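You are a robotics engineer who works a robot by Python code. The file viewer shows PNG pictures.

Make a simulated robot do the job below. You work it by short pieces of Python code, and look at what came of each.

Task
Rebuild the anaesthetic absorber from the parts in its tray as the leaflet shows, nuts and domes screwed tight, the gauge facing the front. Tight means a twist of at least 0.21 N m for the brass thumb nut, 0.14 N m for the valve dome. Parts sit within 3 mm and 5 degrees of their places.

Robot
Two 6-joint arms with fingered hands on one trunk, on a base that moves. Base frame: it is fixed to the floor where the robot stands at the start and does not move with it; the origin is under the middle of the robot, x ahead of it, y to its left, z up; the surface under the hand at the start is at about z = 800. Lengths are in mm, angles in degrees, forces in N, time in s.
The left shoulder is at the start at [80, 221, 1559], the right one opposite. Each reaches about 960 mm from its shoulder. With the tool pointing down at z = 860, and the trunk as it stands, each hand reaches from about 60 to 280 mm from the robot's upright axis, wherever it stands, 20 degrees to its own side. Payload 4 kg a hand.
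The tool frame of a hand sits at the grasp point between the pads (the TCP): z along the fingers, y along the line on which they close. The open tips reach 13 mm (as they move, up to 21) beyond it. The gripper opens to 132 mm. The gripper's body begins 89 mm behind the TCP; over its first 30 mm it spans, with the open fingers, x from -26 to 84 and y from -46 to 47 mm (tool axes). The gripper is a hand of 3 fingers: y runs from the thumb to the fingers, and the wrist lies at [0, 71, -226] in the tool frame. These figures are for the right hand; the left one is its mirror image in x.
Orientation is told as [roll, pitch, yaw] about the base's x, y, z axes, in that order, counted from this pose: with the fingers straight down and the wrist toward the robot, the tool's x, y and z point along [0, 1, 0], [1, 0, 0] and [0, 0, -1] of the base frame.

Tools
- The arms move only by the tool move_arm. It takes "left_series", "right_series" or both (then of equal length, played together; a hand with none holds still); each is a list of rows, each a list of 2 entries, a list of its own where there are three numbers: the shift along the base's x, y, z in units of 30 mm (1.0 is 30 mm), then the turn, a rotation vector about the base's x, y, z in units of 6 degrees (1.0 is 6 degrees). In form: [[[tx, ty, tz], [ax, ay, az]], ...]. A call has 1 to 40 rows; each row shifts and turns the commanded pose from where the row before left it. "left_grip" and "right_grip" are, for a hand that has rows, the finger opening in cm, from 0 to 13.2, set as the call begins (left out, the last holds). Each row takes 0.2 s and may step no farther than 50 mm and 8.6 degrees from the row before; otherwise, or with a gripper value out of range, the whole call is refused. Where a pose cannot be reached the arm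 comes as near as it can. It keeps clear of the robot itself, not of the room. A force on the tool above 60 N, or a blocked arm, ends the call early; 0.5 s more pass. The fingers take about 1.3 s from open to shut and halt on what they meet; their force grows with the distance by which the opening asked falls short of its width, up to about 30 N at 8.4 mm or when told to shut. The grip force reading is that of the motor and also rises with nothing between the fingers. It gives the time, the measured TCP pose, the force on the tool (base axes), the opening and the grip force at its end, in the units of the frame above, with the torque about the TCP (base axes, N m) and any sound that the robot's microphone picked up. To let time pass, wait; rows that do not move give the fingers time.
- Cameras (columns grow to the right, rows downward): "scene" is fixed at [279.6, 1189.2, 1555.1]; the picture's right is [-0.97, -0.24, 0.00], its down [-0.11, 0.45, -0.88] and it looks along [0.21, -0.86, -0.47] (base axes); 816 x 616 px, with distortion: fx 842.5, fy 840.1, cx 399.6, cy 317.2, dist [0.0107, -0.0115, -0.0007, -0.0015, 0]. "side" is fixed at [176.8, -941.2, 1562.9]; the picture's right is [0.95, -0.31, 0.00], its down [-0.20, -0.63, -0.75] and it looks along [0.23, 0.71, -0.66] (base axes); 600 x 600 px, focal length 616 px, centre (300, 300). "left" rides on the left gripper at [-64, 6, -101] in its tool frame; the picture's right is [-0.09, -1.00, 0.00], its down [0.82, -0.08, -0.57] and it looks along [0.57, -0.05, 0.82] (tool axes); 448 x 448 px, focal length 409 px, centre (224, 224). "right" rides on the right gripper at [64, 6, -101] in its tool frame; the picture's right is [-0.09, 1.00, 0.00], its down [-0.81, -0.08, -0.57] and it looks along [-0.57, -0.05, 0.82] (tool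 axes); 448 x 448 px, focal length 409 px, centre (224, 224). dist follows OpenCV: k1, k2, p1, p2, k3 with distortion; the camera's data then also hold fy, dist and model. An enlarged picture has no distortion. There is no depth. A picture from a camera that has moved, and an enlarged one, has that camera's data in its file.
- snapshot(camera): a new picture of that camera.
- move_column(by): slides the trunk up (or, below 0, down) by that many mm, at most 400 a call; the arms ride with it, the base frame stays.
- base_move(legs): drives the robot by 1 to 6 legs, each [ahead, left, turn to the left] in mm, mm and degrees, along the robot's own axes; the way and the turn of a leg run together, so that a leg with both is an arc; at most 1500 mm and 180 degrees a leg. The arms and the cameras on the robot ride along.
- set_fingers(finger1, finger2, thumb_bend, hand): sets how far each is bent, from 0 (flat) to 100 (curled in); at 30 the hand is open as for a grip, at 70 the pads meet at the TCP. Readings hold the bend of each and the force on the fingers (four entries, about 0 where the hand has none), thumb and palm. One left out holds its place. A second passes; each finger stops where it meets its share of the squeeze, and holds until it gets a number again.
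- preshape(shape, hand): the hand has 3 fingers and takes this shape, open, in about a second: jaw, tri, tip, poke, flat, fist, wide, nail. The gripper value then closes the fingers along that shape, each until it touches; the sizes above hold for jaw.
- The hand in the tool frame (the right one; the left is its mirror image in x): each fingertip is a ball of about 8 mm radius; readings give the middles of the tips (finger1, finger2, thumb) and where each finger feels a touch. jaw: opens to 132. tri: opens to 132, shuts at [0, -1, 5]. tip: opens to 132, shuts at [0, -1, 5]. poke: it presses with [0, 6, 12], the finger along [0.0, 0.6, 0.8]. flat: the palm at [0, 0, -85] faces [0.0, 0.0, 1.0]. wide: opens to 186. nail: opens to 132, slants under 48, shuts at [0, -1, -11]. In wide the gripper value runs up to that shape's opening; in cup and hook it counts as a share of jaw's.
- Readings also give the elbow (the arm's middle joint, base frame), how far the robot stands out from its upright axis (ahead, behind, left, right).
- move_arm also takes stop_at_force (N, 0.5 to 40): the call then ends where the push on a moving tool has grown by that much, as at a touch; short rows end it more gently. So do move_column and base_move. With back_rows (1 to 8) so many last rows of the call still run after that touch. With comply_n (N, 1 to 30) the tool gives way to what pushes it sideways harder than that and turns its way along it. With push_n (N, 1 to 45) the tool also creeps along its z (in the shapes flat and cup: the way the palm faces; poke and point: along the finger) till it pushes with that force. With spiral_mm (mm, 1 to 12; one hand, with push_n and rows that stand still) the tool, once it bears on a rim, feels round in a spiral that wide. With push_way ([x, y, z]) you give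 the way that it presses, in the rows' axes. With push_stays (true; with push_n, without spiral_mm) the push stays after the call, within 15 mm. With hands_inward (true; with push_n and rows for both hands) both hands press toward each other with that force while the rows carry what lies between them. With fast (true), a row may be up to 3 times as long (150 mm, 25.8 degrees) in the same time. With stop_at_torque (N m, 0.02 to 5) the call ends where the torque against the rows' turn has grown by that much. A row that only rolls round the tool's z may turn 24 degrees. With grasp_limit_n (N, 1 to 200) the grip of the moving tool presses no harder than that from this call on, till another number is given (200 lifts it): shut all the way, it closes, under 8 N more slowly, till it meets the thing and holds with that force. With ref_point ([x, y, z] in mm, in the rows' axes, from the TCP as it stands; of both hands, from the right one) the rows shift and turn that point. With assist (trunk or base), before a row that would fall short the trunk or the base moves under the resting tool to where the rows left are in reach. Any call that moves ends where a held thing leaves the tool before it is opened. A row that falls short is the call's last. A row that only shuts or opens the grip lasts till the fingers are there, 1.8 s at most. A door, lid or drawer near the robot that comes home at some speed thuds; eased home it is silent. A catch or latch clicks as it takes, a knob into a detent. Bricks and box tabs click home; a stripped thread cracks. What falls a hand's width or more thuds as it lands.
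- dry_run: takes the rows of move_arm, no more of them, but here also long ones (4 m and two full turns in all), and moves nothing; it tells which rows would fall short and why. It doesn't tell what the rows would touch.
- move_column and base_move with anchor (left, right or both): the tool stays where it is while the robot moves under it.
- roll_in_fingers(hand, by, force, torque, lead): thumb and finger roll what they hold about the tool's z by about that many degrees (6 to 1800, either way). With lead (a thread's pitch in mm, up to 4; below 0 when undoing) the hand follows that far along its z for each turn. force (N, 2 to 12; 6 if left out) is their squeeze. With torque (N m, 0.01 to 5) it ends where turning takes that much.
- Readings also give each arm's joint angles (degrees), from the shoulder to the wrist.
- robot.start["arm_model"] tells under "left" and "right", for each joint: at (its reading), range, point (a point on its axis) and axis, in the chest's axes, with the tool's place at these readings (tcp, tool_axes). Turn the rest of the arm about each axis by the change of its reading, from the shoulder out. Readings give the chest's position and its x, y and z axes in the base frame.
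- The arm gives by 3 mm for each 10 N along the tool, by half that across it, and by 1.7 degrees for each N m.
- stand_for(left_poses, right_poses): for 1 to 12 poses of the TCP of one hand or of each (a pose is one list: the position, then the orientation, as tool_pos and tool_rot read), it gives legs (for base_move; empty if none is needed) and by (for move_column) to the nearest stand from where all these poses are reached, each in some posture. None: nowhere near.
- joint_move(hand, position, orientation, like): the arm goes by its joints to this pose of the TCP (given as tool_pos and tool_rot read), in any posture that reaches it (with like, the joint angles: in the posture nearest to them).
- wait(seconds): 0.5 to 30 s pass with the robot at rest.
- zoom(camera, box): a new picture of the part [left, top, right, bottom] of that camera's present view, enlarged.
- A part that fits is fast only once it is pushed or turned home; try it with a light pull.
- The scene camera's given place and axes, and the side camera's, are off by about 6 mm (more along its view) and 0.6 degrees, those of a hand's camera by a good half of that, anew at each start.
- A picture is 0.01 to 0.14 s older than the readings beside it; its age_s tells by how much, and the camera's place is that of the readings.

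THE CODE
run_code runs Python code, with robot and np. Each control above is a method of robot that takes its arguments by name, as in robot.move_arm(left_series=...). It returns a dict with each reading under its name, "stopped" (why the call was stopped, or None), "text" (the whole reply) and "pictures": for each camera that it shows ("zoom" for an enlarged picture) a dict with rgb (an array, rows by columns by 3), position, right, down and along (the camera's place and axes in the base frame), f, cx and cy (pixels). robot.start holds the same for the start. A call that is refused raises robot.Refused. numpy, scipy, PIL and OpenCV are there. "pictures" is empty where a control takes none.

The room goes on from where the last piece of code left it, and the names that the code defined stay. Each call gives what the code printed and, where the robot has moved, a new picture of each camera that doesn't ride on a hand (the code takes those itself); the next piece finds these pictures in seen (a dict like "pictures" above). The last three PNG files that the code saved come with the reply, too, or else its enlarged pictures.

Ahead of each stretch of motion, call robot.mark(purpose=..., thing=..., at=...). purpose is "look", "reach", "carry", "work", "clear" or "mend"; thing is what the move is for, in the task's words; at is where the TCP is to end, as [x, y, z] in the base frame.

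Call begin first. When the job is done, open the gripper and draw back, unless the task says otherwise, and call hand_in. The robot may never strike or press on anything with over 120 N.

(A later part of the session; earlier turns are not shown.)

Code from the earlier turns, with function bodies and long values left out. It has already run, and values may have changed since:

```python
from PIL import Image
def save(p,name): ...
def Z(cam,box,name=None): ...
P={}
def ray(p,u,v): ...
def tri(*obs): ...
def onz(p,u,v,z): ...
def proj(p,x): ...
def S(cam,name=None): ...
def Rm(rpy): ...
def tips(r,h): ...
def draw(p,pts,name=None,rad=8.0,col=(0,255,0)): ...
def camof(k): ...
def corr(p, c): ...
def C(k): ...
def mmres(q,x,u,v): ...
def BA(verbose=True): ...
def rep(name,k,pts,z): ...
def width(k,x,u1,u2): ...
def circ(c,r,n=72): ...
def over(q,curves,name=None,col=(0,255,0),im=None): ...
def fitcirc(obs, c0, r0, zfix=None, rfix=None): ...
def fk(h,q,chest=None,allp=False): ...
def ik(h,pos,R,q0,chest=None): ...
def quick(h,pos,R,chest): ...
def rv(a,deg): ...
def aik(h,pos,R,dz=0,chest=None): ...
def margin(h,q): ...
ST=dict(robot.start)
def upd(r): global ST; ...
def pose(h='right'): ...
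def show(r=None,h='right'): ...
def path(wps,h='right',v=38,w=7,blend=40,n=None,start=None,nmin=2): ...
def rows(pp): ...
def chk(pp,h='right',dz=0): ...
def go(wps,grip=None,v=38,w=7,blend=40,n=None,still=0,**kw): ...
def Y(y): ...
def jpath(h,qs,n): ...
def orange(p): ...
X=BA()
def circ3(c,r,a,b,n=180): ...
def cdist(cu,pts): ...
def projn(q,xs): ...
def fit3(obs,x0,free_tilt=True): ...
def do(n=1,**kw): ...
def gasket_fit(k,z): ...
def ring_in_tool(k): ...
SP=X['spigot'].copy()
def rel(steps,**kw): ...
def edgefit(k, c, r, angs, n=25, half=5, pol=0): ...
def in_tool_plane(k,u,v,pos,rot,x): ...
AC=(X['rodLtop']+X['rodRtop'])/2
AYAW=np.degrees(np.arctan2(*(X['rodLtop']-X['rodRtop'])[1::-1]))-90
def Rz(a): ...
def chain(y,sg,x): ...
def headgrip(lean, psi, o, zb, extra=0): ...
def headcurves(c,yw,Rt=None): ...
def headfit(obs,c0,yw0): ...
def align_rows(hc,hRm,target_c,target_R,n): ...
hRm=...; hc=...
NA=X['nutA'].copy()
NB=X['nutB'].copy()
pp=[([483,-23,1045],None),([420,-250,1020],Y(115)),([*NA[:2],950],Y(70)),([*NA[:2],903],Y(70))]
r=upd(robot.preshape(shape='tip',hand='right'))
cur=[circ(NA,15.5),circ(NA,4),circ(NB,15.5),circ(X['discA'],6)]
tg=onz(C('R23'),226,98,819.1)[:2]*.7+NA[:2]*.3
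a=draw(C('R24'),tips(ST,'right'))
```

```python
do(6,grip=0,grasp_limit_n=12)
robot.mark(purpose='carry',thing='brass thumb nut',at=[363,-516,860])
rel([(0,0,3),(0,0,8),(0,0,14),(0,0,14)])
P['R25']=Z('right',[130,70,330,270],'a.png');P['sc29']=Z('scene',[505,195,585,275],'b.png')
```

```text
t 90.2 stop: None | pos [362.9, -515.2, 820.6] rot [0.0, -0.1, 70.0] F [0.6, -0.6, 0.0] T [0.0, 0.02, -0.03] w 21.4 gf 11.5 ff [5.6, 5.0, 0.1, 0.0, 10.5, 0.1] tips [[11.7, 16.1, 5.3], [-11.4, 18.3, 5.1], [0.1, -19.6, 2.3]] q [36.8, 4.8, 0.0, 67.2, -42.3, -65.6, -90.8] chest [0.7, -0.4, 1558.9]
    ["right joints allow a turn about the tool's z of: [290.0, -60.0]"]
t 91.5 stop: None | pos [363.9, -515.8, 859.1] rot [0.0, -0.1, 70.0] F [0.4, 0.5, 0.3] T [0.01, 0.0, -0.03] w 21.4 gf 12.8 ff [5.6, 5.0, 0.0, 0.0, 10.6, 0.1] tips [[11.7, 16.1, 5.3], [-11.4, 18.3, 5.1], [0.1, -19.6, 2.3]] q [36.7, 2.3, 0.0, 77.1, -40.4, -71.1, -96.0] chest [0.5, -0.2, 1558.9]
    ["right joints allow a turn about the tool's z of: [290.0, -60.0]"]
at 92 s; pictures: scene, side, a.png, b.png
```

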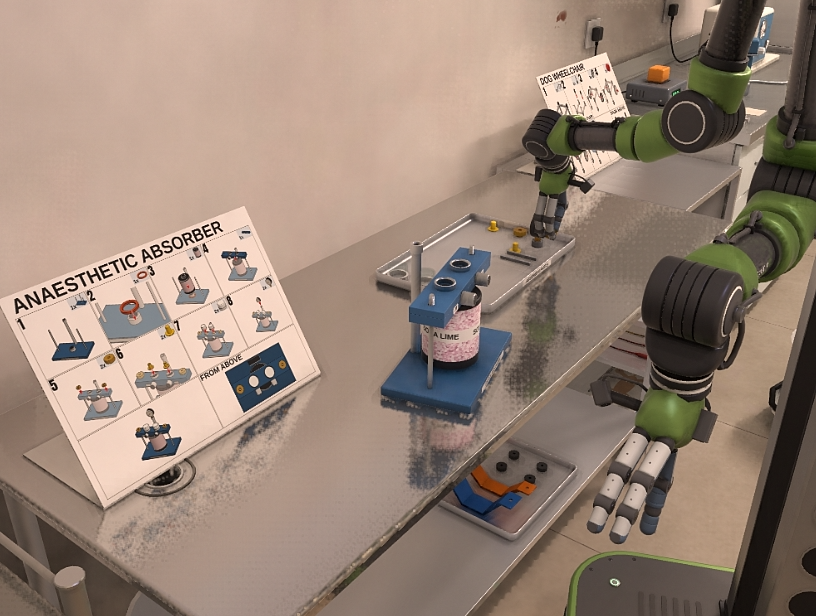

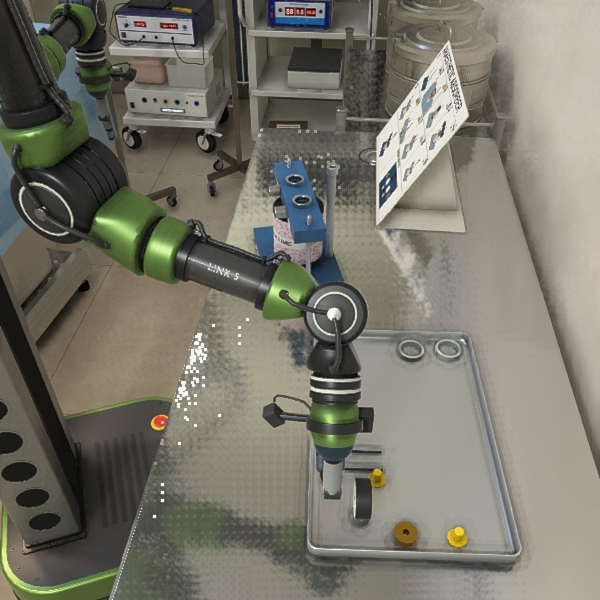

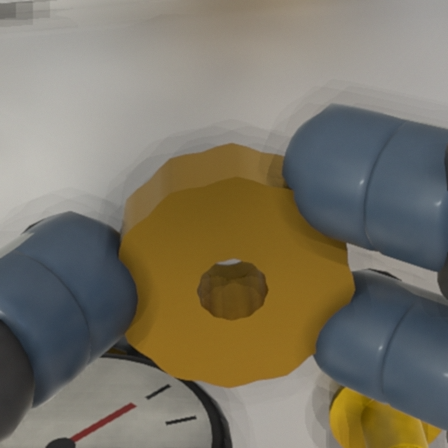

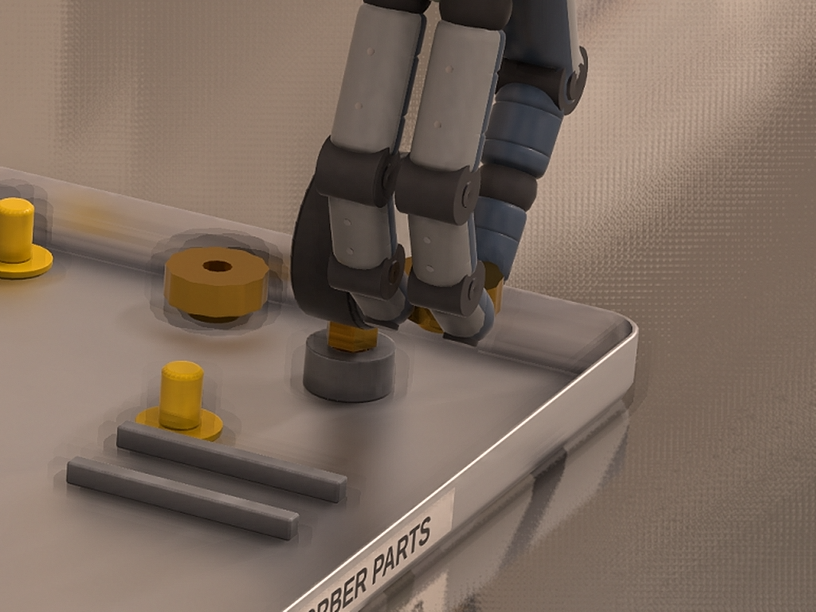

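```python
p,R=pose()
def nutfit(k,outer,hole,z0):
    x,e=fit3([(C(k),15.2,outer),(C(k),4.0,hole)],z0);p,R=pose();print('nut top',x,e,'tool',R.T@(x[:3]-p));return x
nx=nutfit('R25',[(232,178),(268,186),(190,190),(150,215),(122,255),(150,358),(186,378),(228,387),(277,379),(312,357),(354,288),(347,245)],[(198,290),(268,290),(233,260),(233,320)],p-[0,0,1.5])
nT=R.T@(onz(C('R25'),233,290,p[2]-1.5)-p);print(nT)
RL=X['rodLtop'];RR=X['rodRtop'];Rp=Y(160);tg=RL[:2]-(Rp@nT)[:2]
pp=[([375,-480,940],Y(80)),([430,-220,1042],Y(125)),([465,0,1045],Y(152)),([*tg,1040],Rp),([*tg,1008],Rp)]
chk(path(pp,v=44,w=7.5,blend=50))
robot.mark(purpose='carry',thing='brass thumb nut',at=[*tg,1008])
go(pp,v=44,w=7.5,blend=50,still=1)
P['R26']=Z('right',[130,50,330,250],'a.png');P['sc30']=Z('scene',[405,265,465,320],'b.png');P['sd38']=Z('side',[260,125,320,185],'c.png')
```

```text
nut top [ 364.44 -513.17  859.05   -1.94    0.4 ] 0.25693953871669123 tool [0.39 2.66 0.06]
[-0.34  2.44  1.5 ]
n 19 margins [43, 42, 39, 35, 34, 33, 31, 29, 27, 25, 24, 22, 22, 22, 23, 24, 26, 29, 32, 33] max joint step 8.5 end q [ -43.2    17.05    0.     82.66  -35.38  -81.08 -117.06]
t 96.5 stop: None | pos [500.4, 91.7, 1008.6] rot [0.3, -0.1, 160.2] F [0.0, -0.5, -0.3] T [-0.04, 0.01, 0.0] w 21.2 gf 12.0 ff [5.7, 5.8, 0.1, 0.0, 10.5, 0.0] tips [[12.0, 14.7, 5.4], [-13.1, 18.2, 4.5], [0.4, -19.6, 3.5]] q [-43.7, 16.6, 0.0, 83.7, -35.6, -81.8, -117.3] chest [2.1, 0.2, 1560.4]
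    ["right joints allow a turn about the tool's z of: [60.0, -50.0]"]
at 96 s; pictures: scene, side, a.png, b.png, c.png
```

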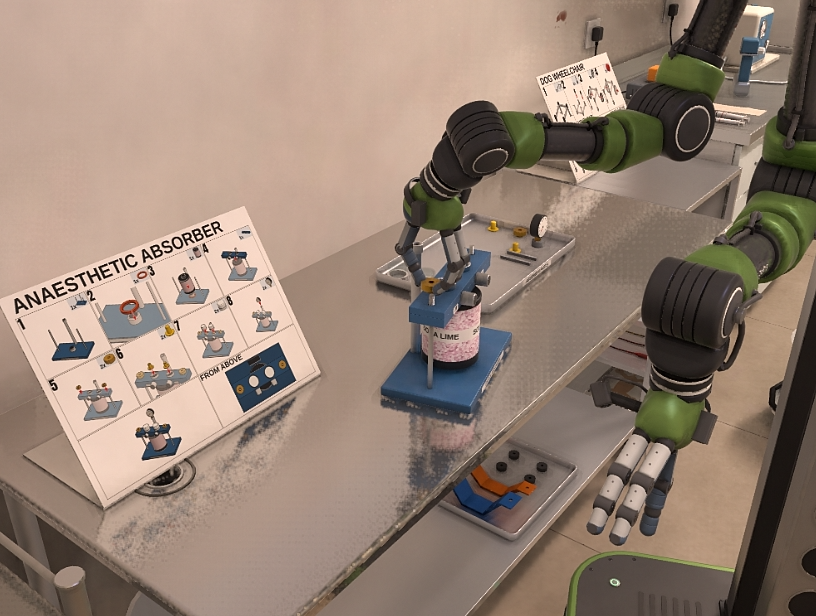

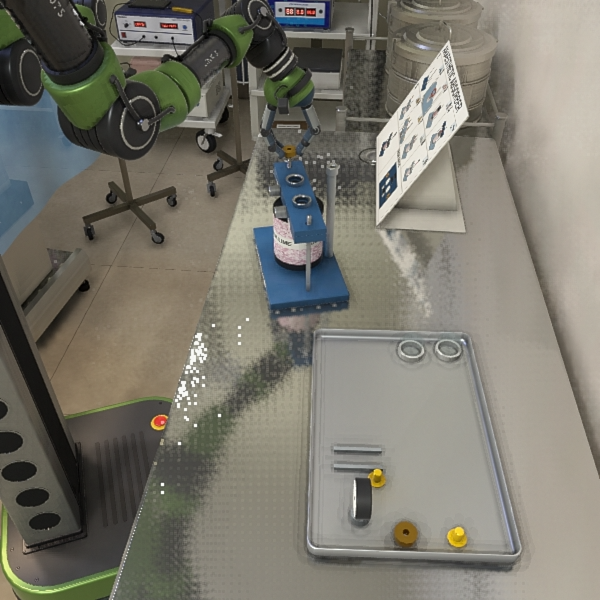

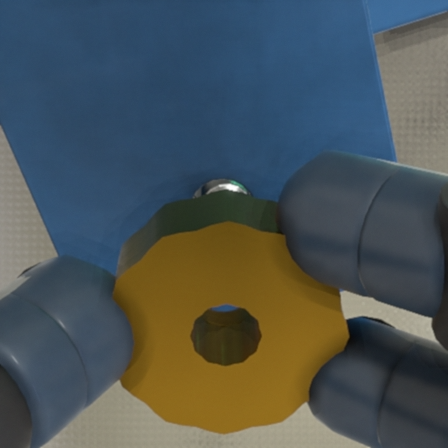

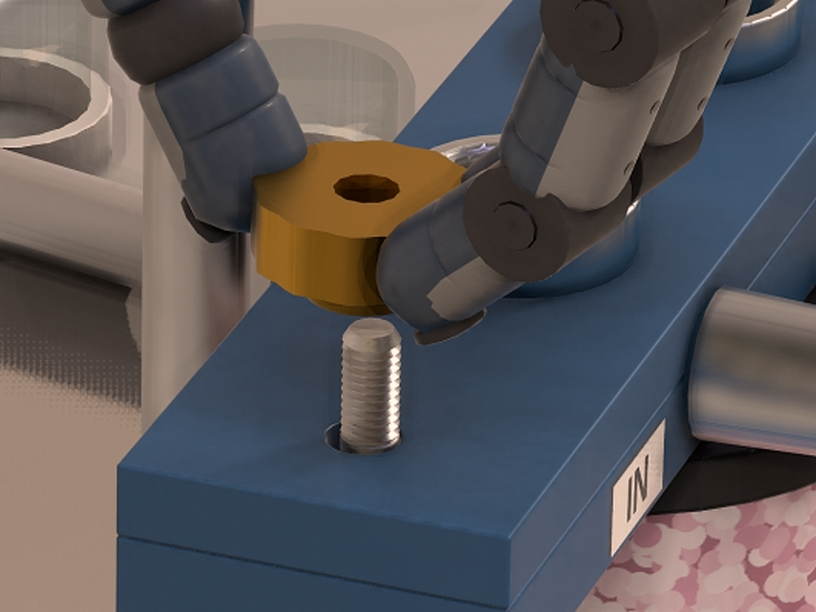

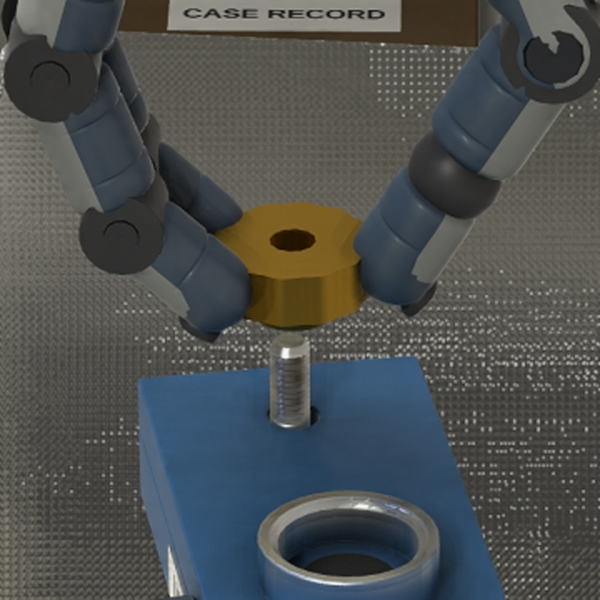

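```python
nt=tri((C('sc30'),367,188),(C('sd38'),293,240));rt_=tri((C('sc30'),371,327),(C('sd38'),290,339));print(nt,rt_,nt[0]-rt_[0])
x,e=fit3([(C('sc30'),15.2,[(258,190),(290,224),(345,237),(390,141),(330,141),(440,152)]),(C('sd38'),15.2,[(270,203),(322,203),(350,211),(290,278),(325,274),(255,274)]),(C('sc30'),4.1,[(333,188),(400,188),(367,174),(367,203)]),(C('sd38'),4.1,[(270,240),(316,240),(293,229),(293,251)])],nt[0]);print(x,e)
cur=[circ(nt[0],15.2),circ(nt[0]-[0,0,11],15.2),circ(nt[0]-[0,0,15],8.5)]
over(C('sc30'),cur,'a.png');over(C('sd38'),cur,'b.png');
```

```text
(array([ 499.68,   93.52, 1007.07]), [0.09416008649426907, 0.09416008649440792]) (array([498.79,  93.3 , 986.41]), [0.09663340945619518, 0.09663340945613123]) [ 0.89  0.23 20.66]
[ 499.61   93.73 1007.14    0.37   -1.53] 0.23443649713751394
at 96 s; pictures: a.png, b.png
```

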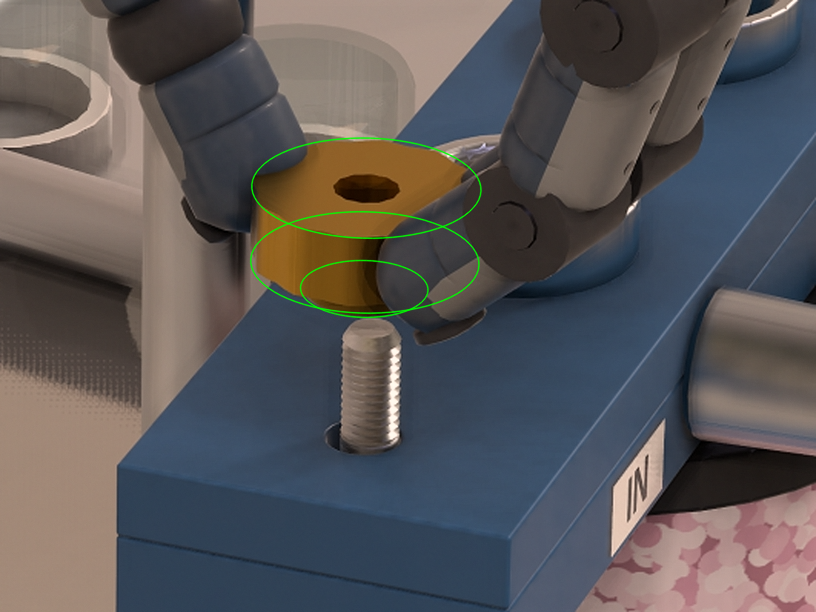

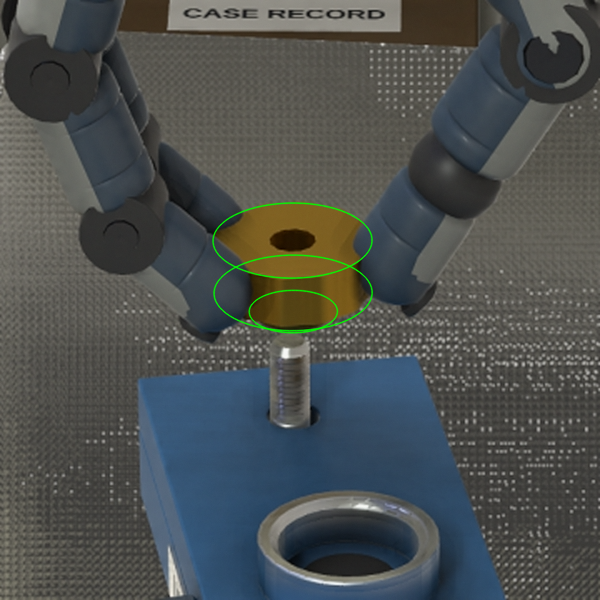

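```python
robot.mark(purpose='carry',thing='brass thumb nut',at=[499.5,91.5,1000.5])
r=rel([(-.6,-.2,-1.5),(-.4,-.1,-2)]+[(0,0,-1.5)]*7,stop_at_force=3)
P['sc31']=Z('scene',[405,265,465,320],'a.png');P['sd39']=Z('side',[260,125,320,185],'b.png')
```

```text
t 98.8 stop: None | pos [498.5, 92.9, 993.4] rot [0.3, -0.1, 160.2] F [-0.2, -1.0, -0.2] T [-0.01, 0.0, -0.01] w 21.4 gf 12.1 ff [6.7, 5.1, 0.0, 0.1, 10.5, 0.0] tips [[11.9, 15.7, 5.1], [-11.6, 17.4, 4.9], [0.0, -19.1, 3.8]] q [-43.7, 16.5, 0.0, 81.5, -35.8, -80.0, -115.9] chest [2.0, 0.2, 1560.4]
    ["right joints allow a turn about the tool's z of: [60.0, -50.0]"]
at 99 s; pictures: scene, side, a.png, b.png
```

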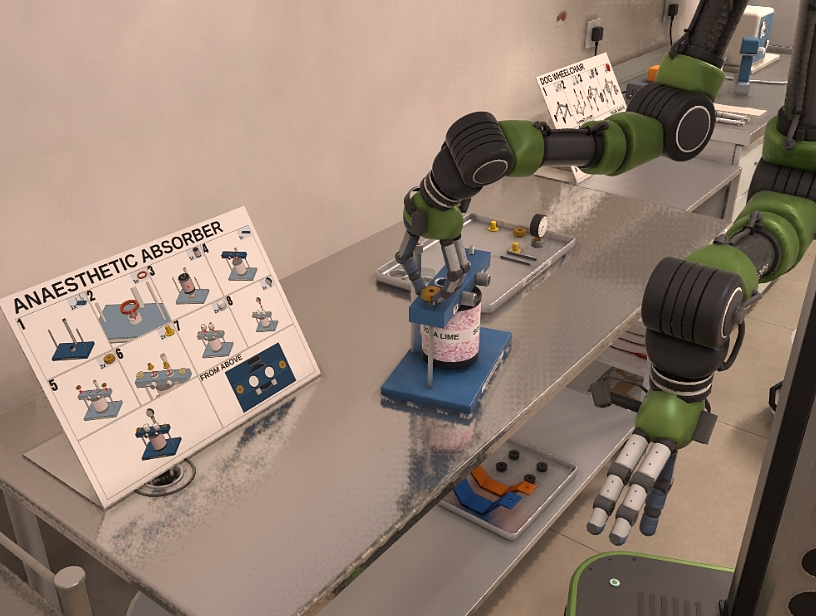

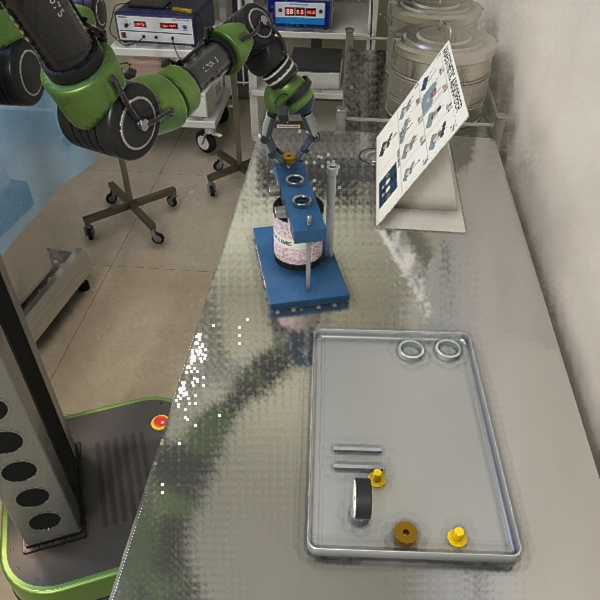

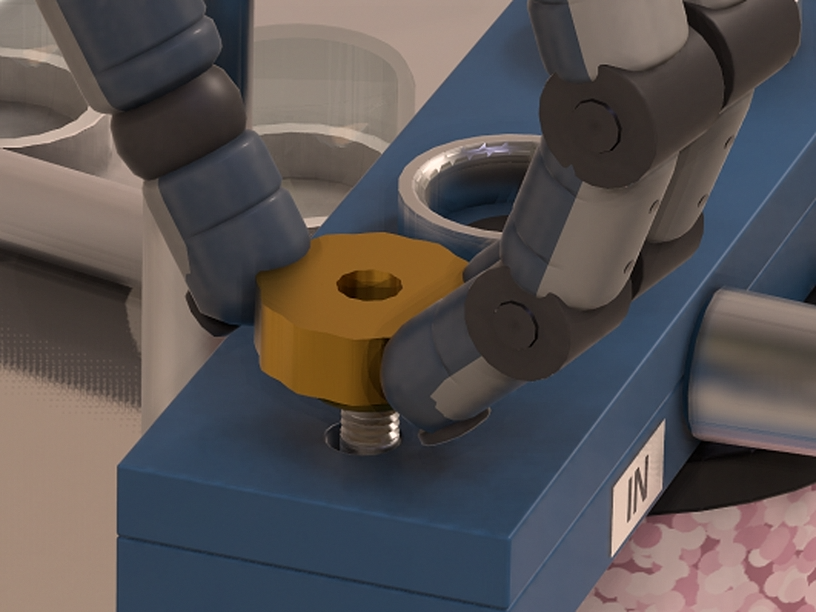

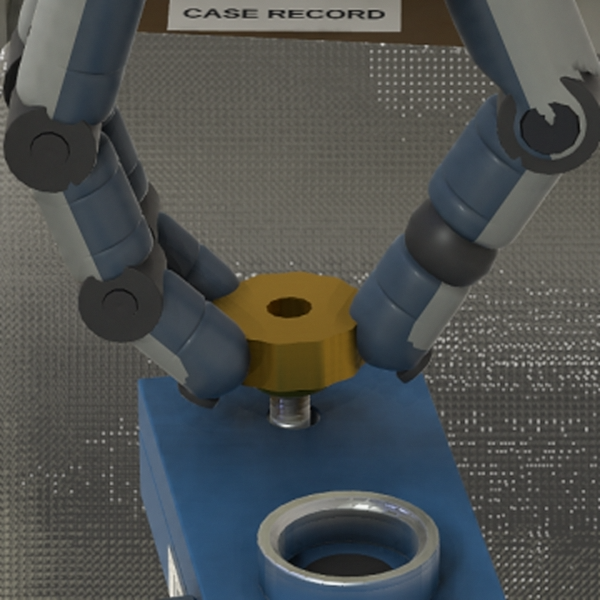

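```python
r=rel([(0,0,-1.2)]*9,stop_at_force=3)
P['sc32']=Z('scene',[405,270,465,325],'a.png');P['sd40']=Z('side',[260,130,320,190],'b.png')
```

```text
t 100.5 stop: stopped in row 6 (right hand): the force on the tool changed by as much as was asked; the commanded pose now lies on the row's line, as far along as the tool got | pos [498.5, 91.3, 989.9] rot [0.3, -0.2, 160.2] F [-1.1, -1.5, 1.1] T [0.0, 0.04, 0.01] w 21.4 gf 12.1 ff [7.6, 5.3, 0.0, 0.1, 10.8, 0.0] tips [[11.9, 15.7, 5.1], [-11.6, 17.4, 4.9], [0.0, -19.1, 3.8]] q [-43.7, 16.5, 0.0, 81.1, -35.8, -79.6, -115.6] chest [2.0, -0.1, 1560.4]
    ["right joints allow a turn about the tool's z of: [70.0, -50.0]", "stopped in row 6 (right hand): the force on the tool changed by as much as was asked; the commanded pose now lies on the row's line, as far along as the tool got"]
at 101 s; pictures: scene, side, a.png, b.png
```

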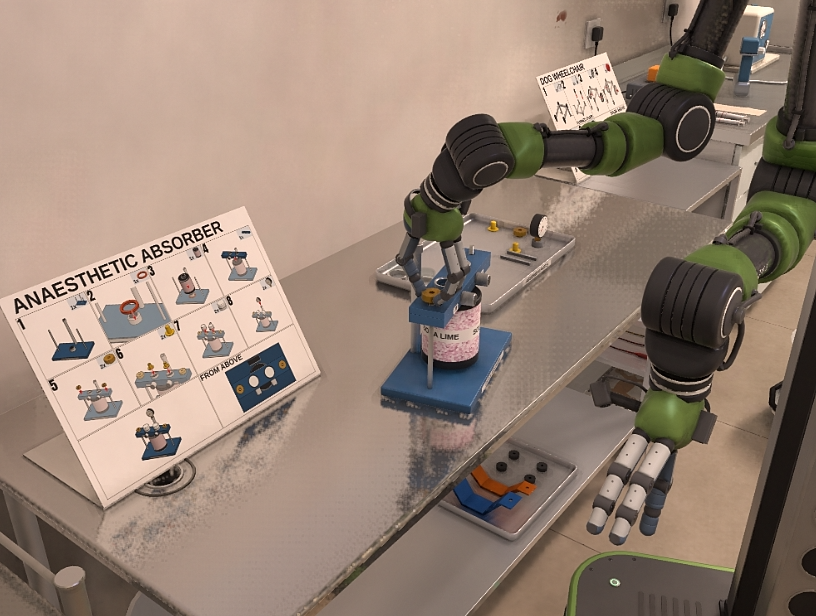

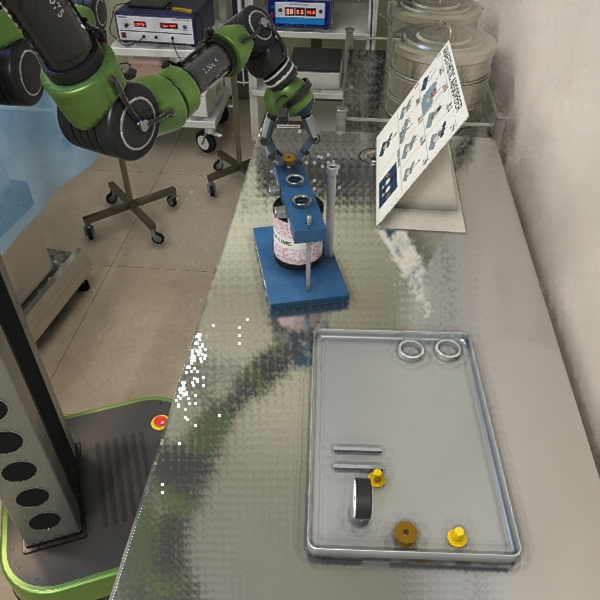

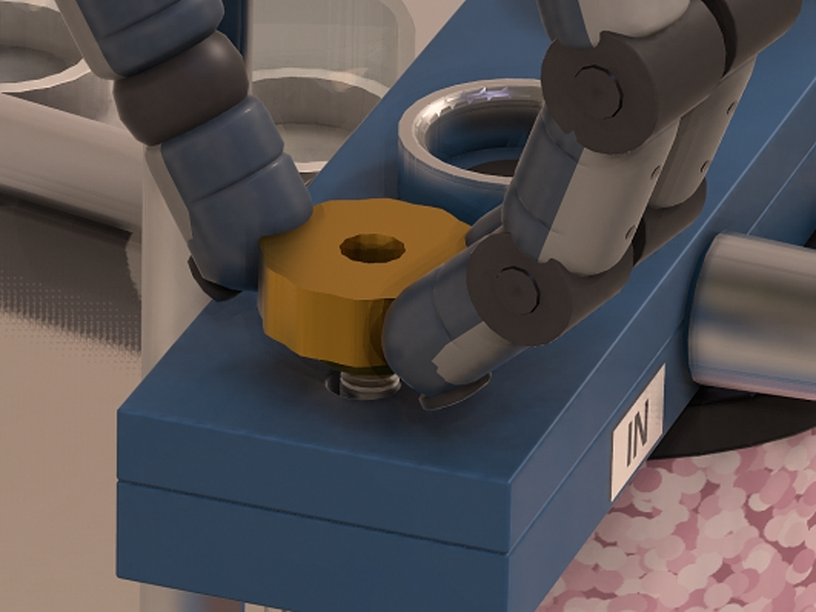

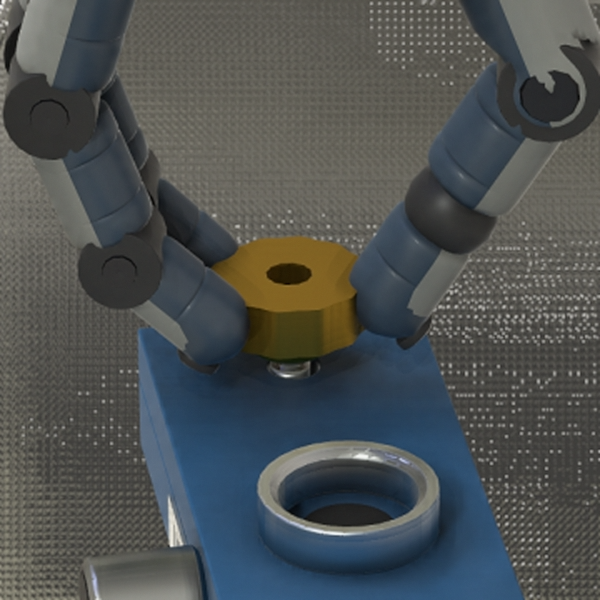

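```python
print(tri((C('sc32'),373,248),(C('sd40'),289,274)))
robot.mark(purpose='work',thing='brass thumb nut',at=[498.5,91.5,985])
r=upd(robot.roll_in_fingers(hand='right',by=360,lead=1.25,torque=0.3,force=8));show(r);print(r['text'][-700:])
P['sc33']=Z('scene',[405,270,465,325],'a.png');P['sd41']=Z('side',[260,130,320,190],'b.png')
```

```text
(array([498.59,  93.02, 989.82]), [0.039126696158066195, 0.03912669615817328])
t 150.6 stop: None | pos [498.1, 93.5, 989.3] rot [0.1, -1.1, 160.0] F [0.2, -0.7, 0.2] T [0.01, -0.01, 0.0] w 32.0 gf 0.2 ff [0.1, 0.0, 0.0, 0.0, 0.0, 0.0] tips [[12.1, 23.7, 4.0], [-11.7, 24.5, 4.3], [-0.3, -24.4, 4.4]] q [-43.4, 16.7, 0.0, 80.5, -34.9, -79.5, -115.6] chest [2.1, 0.3, 1560.4]
    ['fingers rolled: 360.0', 'strokes: 7']
st_force: [0.2, -0.7, 0.2]
right_mean force: [0.5, -0.45, -0.25]
right_wrist_torque: [0.01, -0.01, 0.0]
right_grip_width: 32.0
right_grasp_force: 0.2
right_shape: tip
right_bend: [61.0, 61.0, 60.0]
right_finger forces: [0.1, 0.0, 0.0, 0.0, 0.0, 0.0]
right_fingertips: [[12.1, 23.7, 4.0], [-11.7, 24.5, 4.3], [-0.3, -24.4, 4.4]]
right_joint angles: [-43.4, 16.7, 0.0, 80.5, -34.9, -79.5, -115.6]
right_elbow: [184.9, -121.8, 1208.5]
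trunk travel left (down, up): [-812.0, 28.0]
robot x, y, heading: [2.4, 0.1, 0.1]
stands out: [565.0, 290.0, 581.0, 321.0]
chest position: [2.1, 0.3, 1560.4]
chest axes: [[1.0, 0.0, -0.0013], [0.0, 1.0, -0.0009], [0.0013, 0.0009, 1.0]]
fingers rolled: 360.0
strokes: 7
at 151 s; pictures: scene, side, a.png, b.png
```

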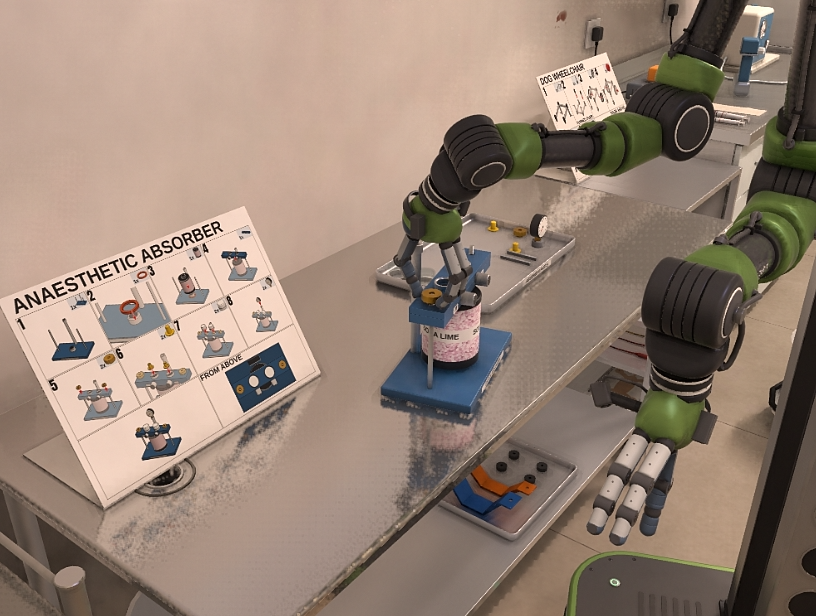

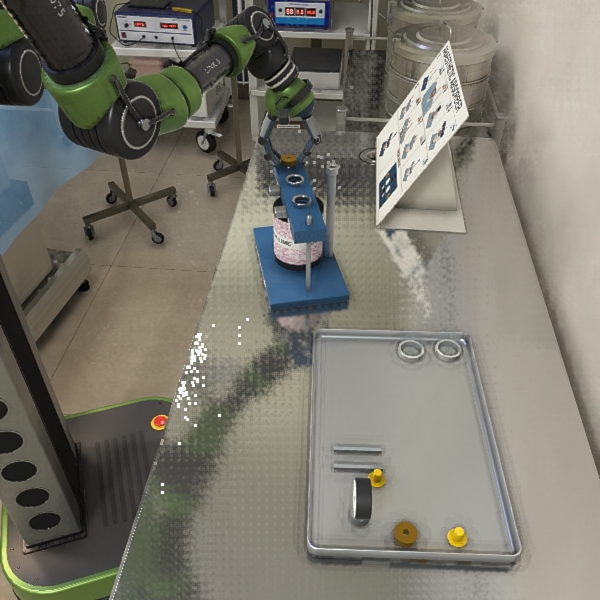

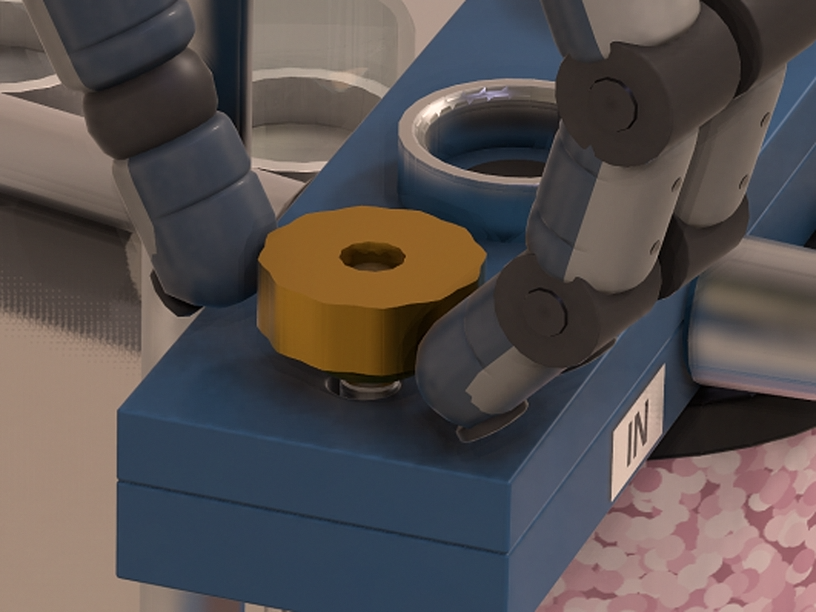

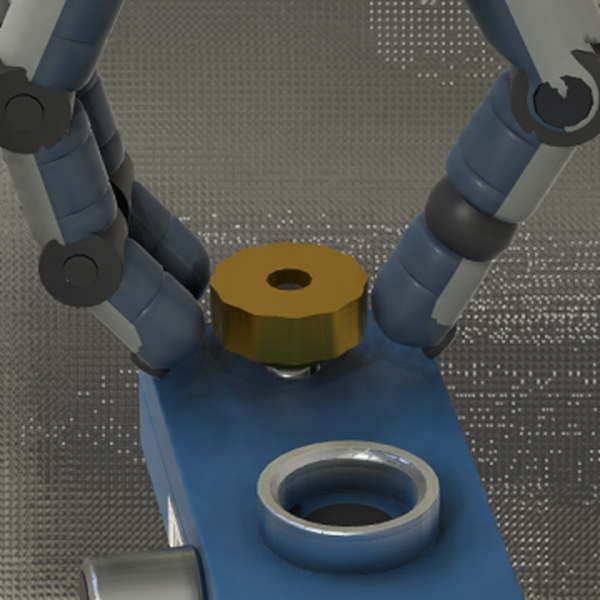

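```python
def quiet(rw,**kw):
    if 'grip' in kw: kw['right_grip']=kw.pop('grip')/10
    rw=[[[float(a)/30 for a in s[:3]],[float(a)/6 for a in (s[3:] if len(s)>3 else (0,0,0))]] for s in rw]
    return upd(robot.move_arm(right_series=rw,**kw))
def brief(r,tag=''):
    print(tag,'t',r['t'],r['stopped'] and r['stopped'][:70],r['right_tool_pos'],r['right_tool_rot'],'F',r['right_wrist_force'],'T',r['right_wrist_torque'],'w',r['right_grip_width'],'ff',[r['right_finger forces'][i] for i in (0,1,4)],[l for l in r['text'].split('\n') if 'sound' in l or 'heard' in l])
def turn_rows(a,step=23.9):
    n=int(np.ceil(abs(a)/step-1e-9));return [(0,0,0,0,0,a/n)]*n
def stroke(ang,openw,dz,force=8,tq=0.12,back=True):
    r=quiet([(0,0,-dz)]+[(0,0,0)]*2+turn_rows(-ang),grip=0,grasp_limit_n=force,stop_at_torque=tq);brief(r,'turn')
    if r['stopped']: return False
    if back:
        r=quiet([(0,0,0)]+turn_rows(ang),grip=openw);brief(r,'back')
    return True
robot.mark(purpose='work',thing='brass thumb nut',at=[498.6,93.2,986])
go([([498.6,93.2,989.2],Y(203))],grip=38,w=8.4,n=7)
ok=stroke(94,38,0.27)
P['sc34']=Z('scene',[405,270,465,325],'a.png');P['sd42']=Z('side',[260,130,320,190],'b.png')
```

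```text
t 152.5 stop: None | pos [499.6, 92.2, 988.3] rot [-0.3, 0.0, -157.0] F [0.0, 0.6, -0.2] T [-0.03, 0.0, 0.0] w 38.2 gf 0.0 ff [0.0, 0.1, 0.0, 0.1, 0.0, 0.1] tips [[11.9, 27.3, 5.6], [-12.0, 26.3, 4.6], [0.2, -28.5, 3.2]] q [-38.7, 11.1, 0.0, 88.1, -11.3, -60.5, -162.1] chest [2.0, 0.1, 1560.4]
    ["right joints allow a turn about the tool's z of: [110.0, 0.0]"]
turn t 155.3 None [499.4, 90.7, 988.1] [-0.4, 0.4, 109.0] F [0.4, -2.2, 0.7] T [-0.01, 0.02, 0.04] w 22.1 ff [3.9, 2.6, 8.4] []
back t 157.9 None [500.0, 93.2, 988.0] [-0.1, 0.2, -157.2] F [-1.9, 0.5, -0.1] T [0.0, 0.03, 0.01] w 38.2 ff [0.0, 0.1, 0.0] []
at 158 s; pictures: scene, side, a.png, b.png
```

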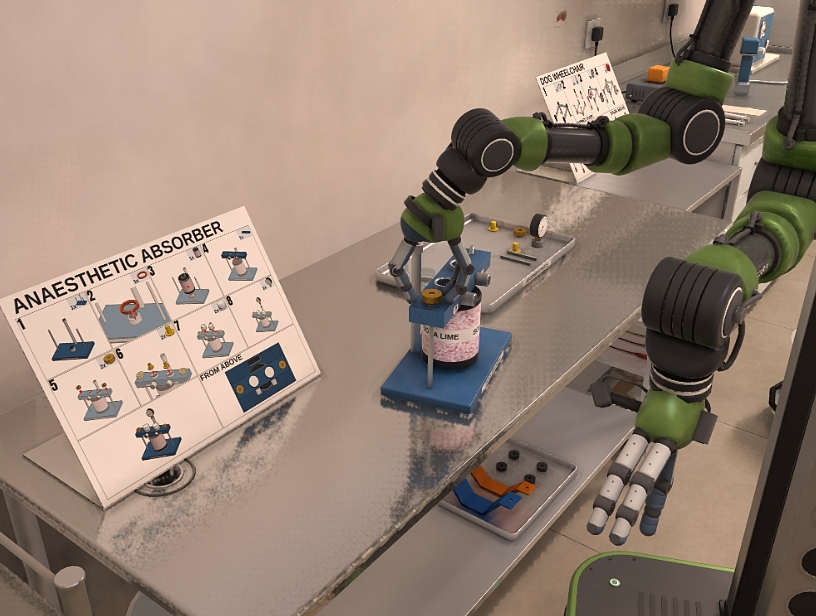

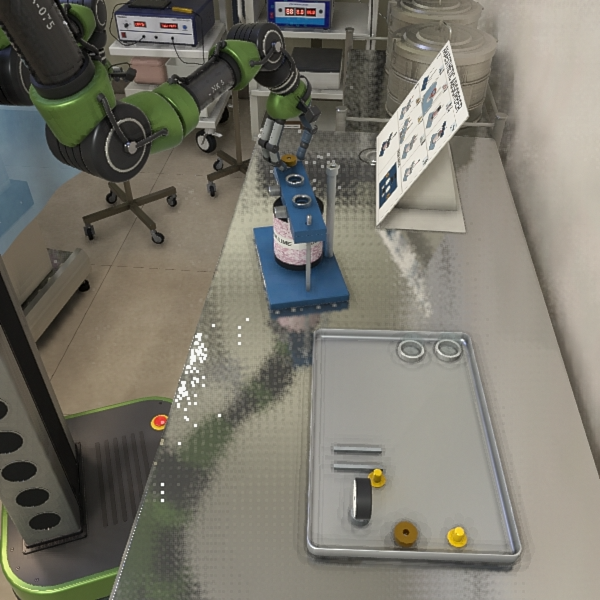

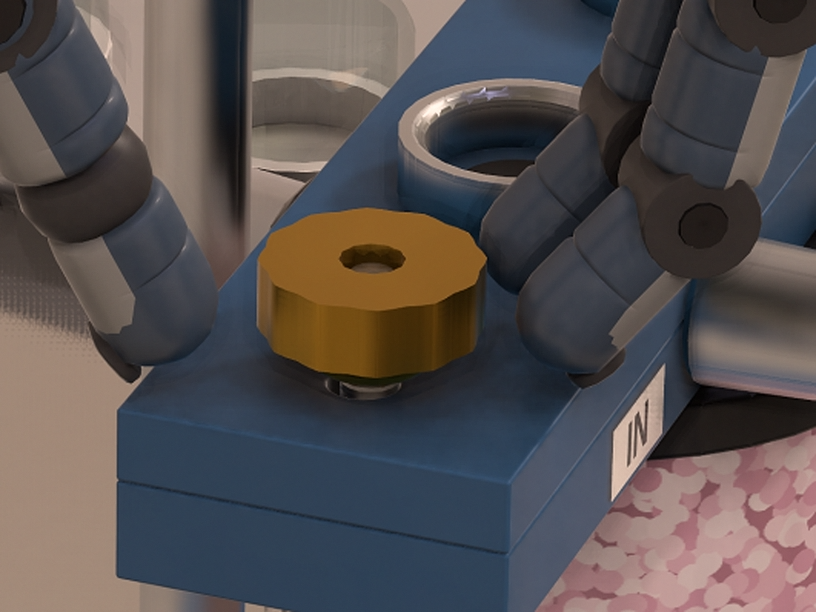

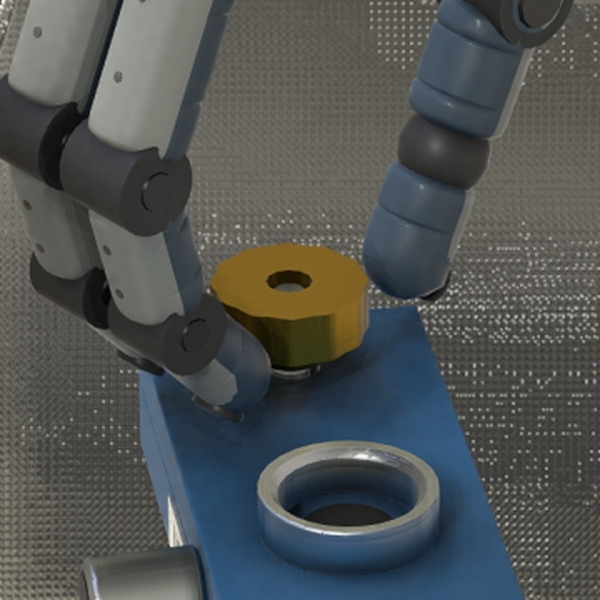

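```python
def nut_top_z(box,xy,r=15.0):
    k='scN';P[k]=Z('scene',box);im=P[k]['rgb'].astype(int)
    m=(im[...,0]-im[...,2]>55)&(im[...,0]>110)&(im[...,1]-im[...,2]>30)
    q=C(k);u=proj(q,[*xy,987]);cols=range(int(u[0])-25,int(u[0])+25)
    v0=int(u[1])-100;tops=[v0+np.argmax(m[v0:,c]) for c in cols];vt=np.mean(tops)
    zs=np.arange(980,995,.05);vs=[projn(q,circ([*xy,z],r))[:,1].min()+1 for z in zs]
    return float(zs[np.argmin(np.abs(np.array(vs)-vt))])
bxL=[405,270,465,325]
print('nut z',nut_top_z(bxL,RL[:2]))
for i in range(8):
    ok=stroke(94,38,0.22)
    print('   nut z',round(nut_top_z(bxL,RL[:2]),2))
    if not ok: break
save(P['scN'],'a.png');P['sd43']=Z('side',[260,130,320,190],'b.png')
```

```text
nut z 988.2999999999925
turn t 160.4 None [497.7, 91.0, 988.5] [-0.6, 0.5, 109.1] F [-0.7, -1.4, -0.8] T [0.01, -0.01, 0.03] w 21.4 ff [5.2, 2.5, 7.9] []
back t 163.0 None [499.8, 92.8, 989.5] [-0.2, 0.3, -157.2] F [-0.6, 0.7, 0.2] T [0.0, 0.0, 0.01] w 38.4 ff [0.0, 0.0, 0.1] []
   nut z 987.95
turn t 165.6 None [498.5, 90.4, 987.9] [-0.3, 0.2, 109.3] F [0.4, -2.2, -0.4] T [0.05, 0.02, 0.02] w 21.3 ff [3.4, 3.1, 7.8] []
back t 168.1 None [499.1, 92.7, 988.7] [-0.1, 0.3, -156.8] F [-0.3, -0.4, -0.1] T [-0.01, 0.02, -0.04] w 37.0 ff [0.0, 0.1, 0.0] []
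   nut z 987.6
turn t 170.9 None [499.1, 90.8, 987.2] [-0.2, 0.4, 109.2] F [-1.1, -2.3, -0.3] T [0.03, 0.03, 0.04] w 21.3 ff [4.6, 3.5, 8.7] []
back t 173.5 None [500.3, 92.4, 988.3] [-0.2, 0.2, -157.2] F [0.7, 0.5, 0.8] T [0.05, 0.0, -0.01] w 38.0 ff [0.1, 0.0, 0.1] []
   nut z 987.25
turn t 176.2 None [499.1, 91.2, 987.2] [-0.2, 0.3, 109.3] F [-0.4, -2.3, 1.3] T [-0.01, 0.01, 0.02] w 21.0 ff [4.6, 3.4, 8.5] []
back t 178.8 None [499.3, 93.2, 987.4] [0.0, 0.2, -157.1] F [0.6, 0.3, -0.4] T [0.02, 0.0, 0.0] w 38.0 ff [0.0, 0.0, 0.1] []
   nut z 986.9
turn t 181.4 None [498.5, 92.6, 986.3] [-0.2, 0.6, 108.8] F [-3.4, -1.6, -0.1] T [0.05, 0.02, 0.03] w 21.7 ff [4.8, 3.6, 7.3] []
back t 183.8 None [500.0, 92.4, 987.6] [0.0, 0.3, -156.9] F [0.2, 0.3, -0.5] T [0.01, 0.01, 0.02] w 38.4 ff [0.0, 0.1, 0.0] []
   nut z 986.65
turn t 186.4 None [497.0, 92.3, 985.6] [-0.2, 0.6, 109.1] F [-3.9, -0.4, -0.1] T [0.05, 0.05, 0.01] w 21.8 ff [5.8, 4.2, 6.7] []
back t 189.4 None [499.2, 92.1, 986.7] [-0.2, 0.3, -157.2] F [0.7, 0.0, 0.1] T [-0.02, -0.04, -0.01] w 38.8 ff [0.0, 0.0, 0.0] []
   nut z 986.3
turn t 192.2 None [498.5, 91.2, 986.1] [-0.2, 0.1, 108.9] F [-0.4, 0.3, 0.3] T [-0.02, 0.02, 0.02] w 22.6 ff [4.5, 2.9, 6.6] []
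back t 194.6 None [498.4, 92.8, 987.5] [-0.1, 0.2, -156.8] F [-0.3, 0.1, -0.5] T [0.01, -0.01, -0.01] w 38.3 ff [0.1, 0.0, 0.0] []
   nut z 986.0
turn t 197.2 None [498.8, 92.9, 985.8] [-0.3, 0.4, 108.9] F [-0.3, -1.9, 0.4] T [-0.03, -0.01, 0.02] w 22.4 ff [4.9, 2.8, 7.8] []
back t 199.6 None [499.1, 92.8, 986.6] [-0.1, 0.1, -157.0] F [-0.1, 0.4, 0.2] T [0.0, 0.03, 0.01] w 38.3 ff [0.1, 0.0, 0.0] []
   nut z 985.65
at 200 s; pictures: scene, side, a.png, b.png
```

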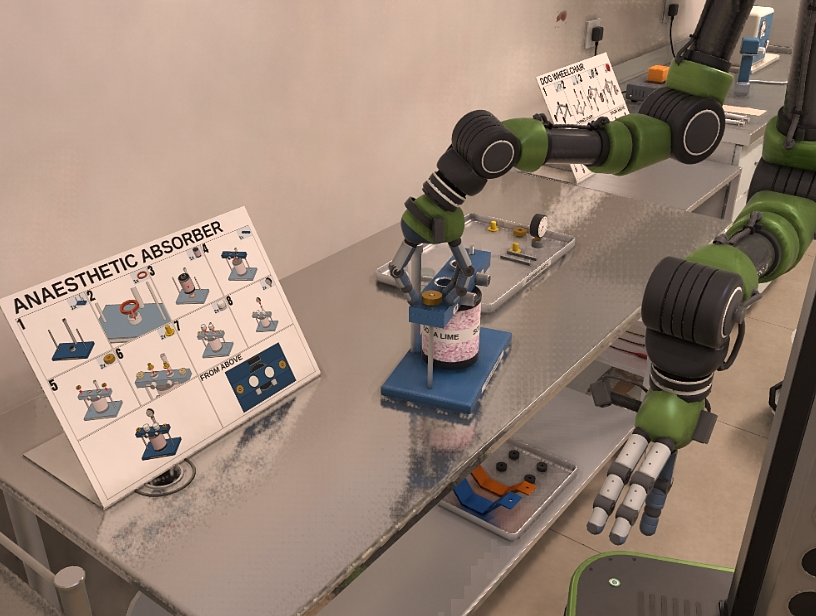

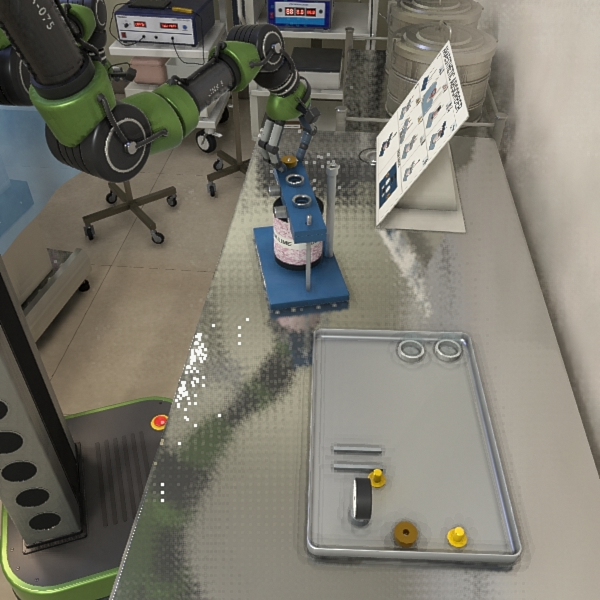

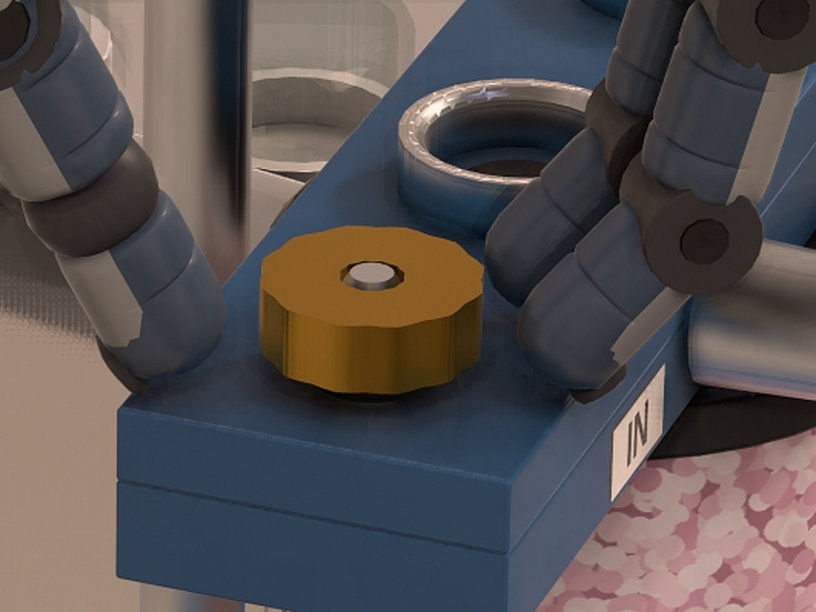

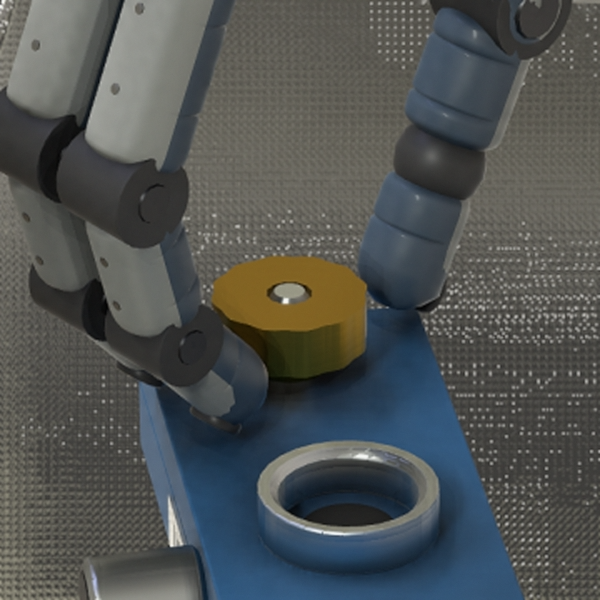

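```python
zp=985.65
for i in range(6):
    r=quiet([(0,0,-.08)]+[(0,0,0)]*2+turn_rows(-94),grip=0,grasp_limit_n=8,stop_at_torque=0.1);brief(r,'turn')
    if r['stopped'] or r['right_wrist_torque'][2]>0.09: break
    r=quiet([(0,0,0)]+turn_rows(94),grip=38);brief(r,'back')
    z=nut_top_z(bxL,RL[:2]);print('   nut z',round(z,2))
    if zp-z<0.15: break
    zp=z
print(r['text'][-400:])
P['sc35']=Z('scene',bxL,'a.png');P['sd44']=Z('side',[260,130,340,250],'b.png')
```

```text
turn t 202.2 None [497.4, 93.0, 986.2] [-0.4, 0.2, 109.2] F [-1.2, -2.2, 0.8] T [0.01, 0.0, 0.02] w 21.5 ff [4.5, 3.7, 8.5] []
back t 205.1 None [498.2, 92.3, 985.6] [-0.4, 0.2, -157.1] F [-1.0, -0.2, -0.6] T [0.02, 0.01, 0.01] w 37.5 ff [0.0, 0.1, 0.1] []
   nut z 985.35
turn t 207.8 None [498.3, 91.7, 986.3] [0.0, 0.3, 109.0] F [-0.3, 0.3, -0.4] T [0.05, 0.03, 0.04] w 22.2 ff [4.5, 3.4, 6.0] []
back t 210.2 None [498.8, 92.5, 987.1] [-0.1, 0.4, -157.0] F [-0.1, -0.4, 0.2] T [0.01, 0.0, -0.03] w 38.2 ff [0.0, 0.0, 0.1] []
   nut z 985.0
turn t 213.8 None [498.4, 92.1, 986.7] [-0.3, 0.4, 109.2] F [-2.0, -1.9, -0.3] T [0.05, 0.01, 0.04] w 22.0 ff [5.1, 2.9, 7.2] []
back t 216.3 None [499.5, 92.6, 988.0] [-0.3, 0.3, -157.2] F [0.7, -0.4, 0.2] T [-0.02, -0.03, -0.03] w 38.2 ff [0.0, 0.1, 0.1] []
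   nut z 984.7
turn t 218.9 None [498.3, 91.7, 986.8] [-0.4, 0.4, 109.2] F [-0.7, 0.1, 0.2] T [0.0, 0.05, 0.1] w 22.0 ff [4.6, 4.1, 6.6] []
ght_joint angles: [-44.1, 26.7, 0.0, 64.8, -38.1, -106.7, -71.3]
right_elbow: [224.7, -80.8, 1239.7]
right joints allow a turn about the tool's z of: [20.0, -100.0]
trunk travel left (down, up): [-812.0, 28.0]
robot x, y, heading: [2.4, 0.1, 0.1]
stands out: [545.0, 290.0, 581.0, 320.0]
chest position: [2.9, 2.9, 1558.8]
chest axes: [[1.0, 0.0, -0.0017], [0.0, 1.0, -0.0014], [0.0017, 0.0014, 1.0]]
at 219 s; pictures: scene, side, a.png, b.png
```

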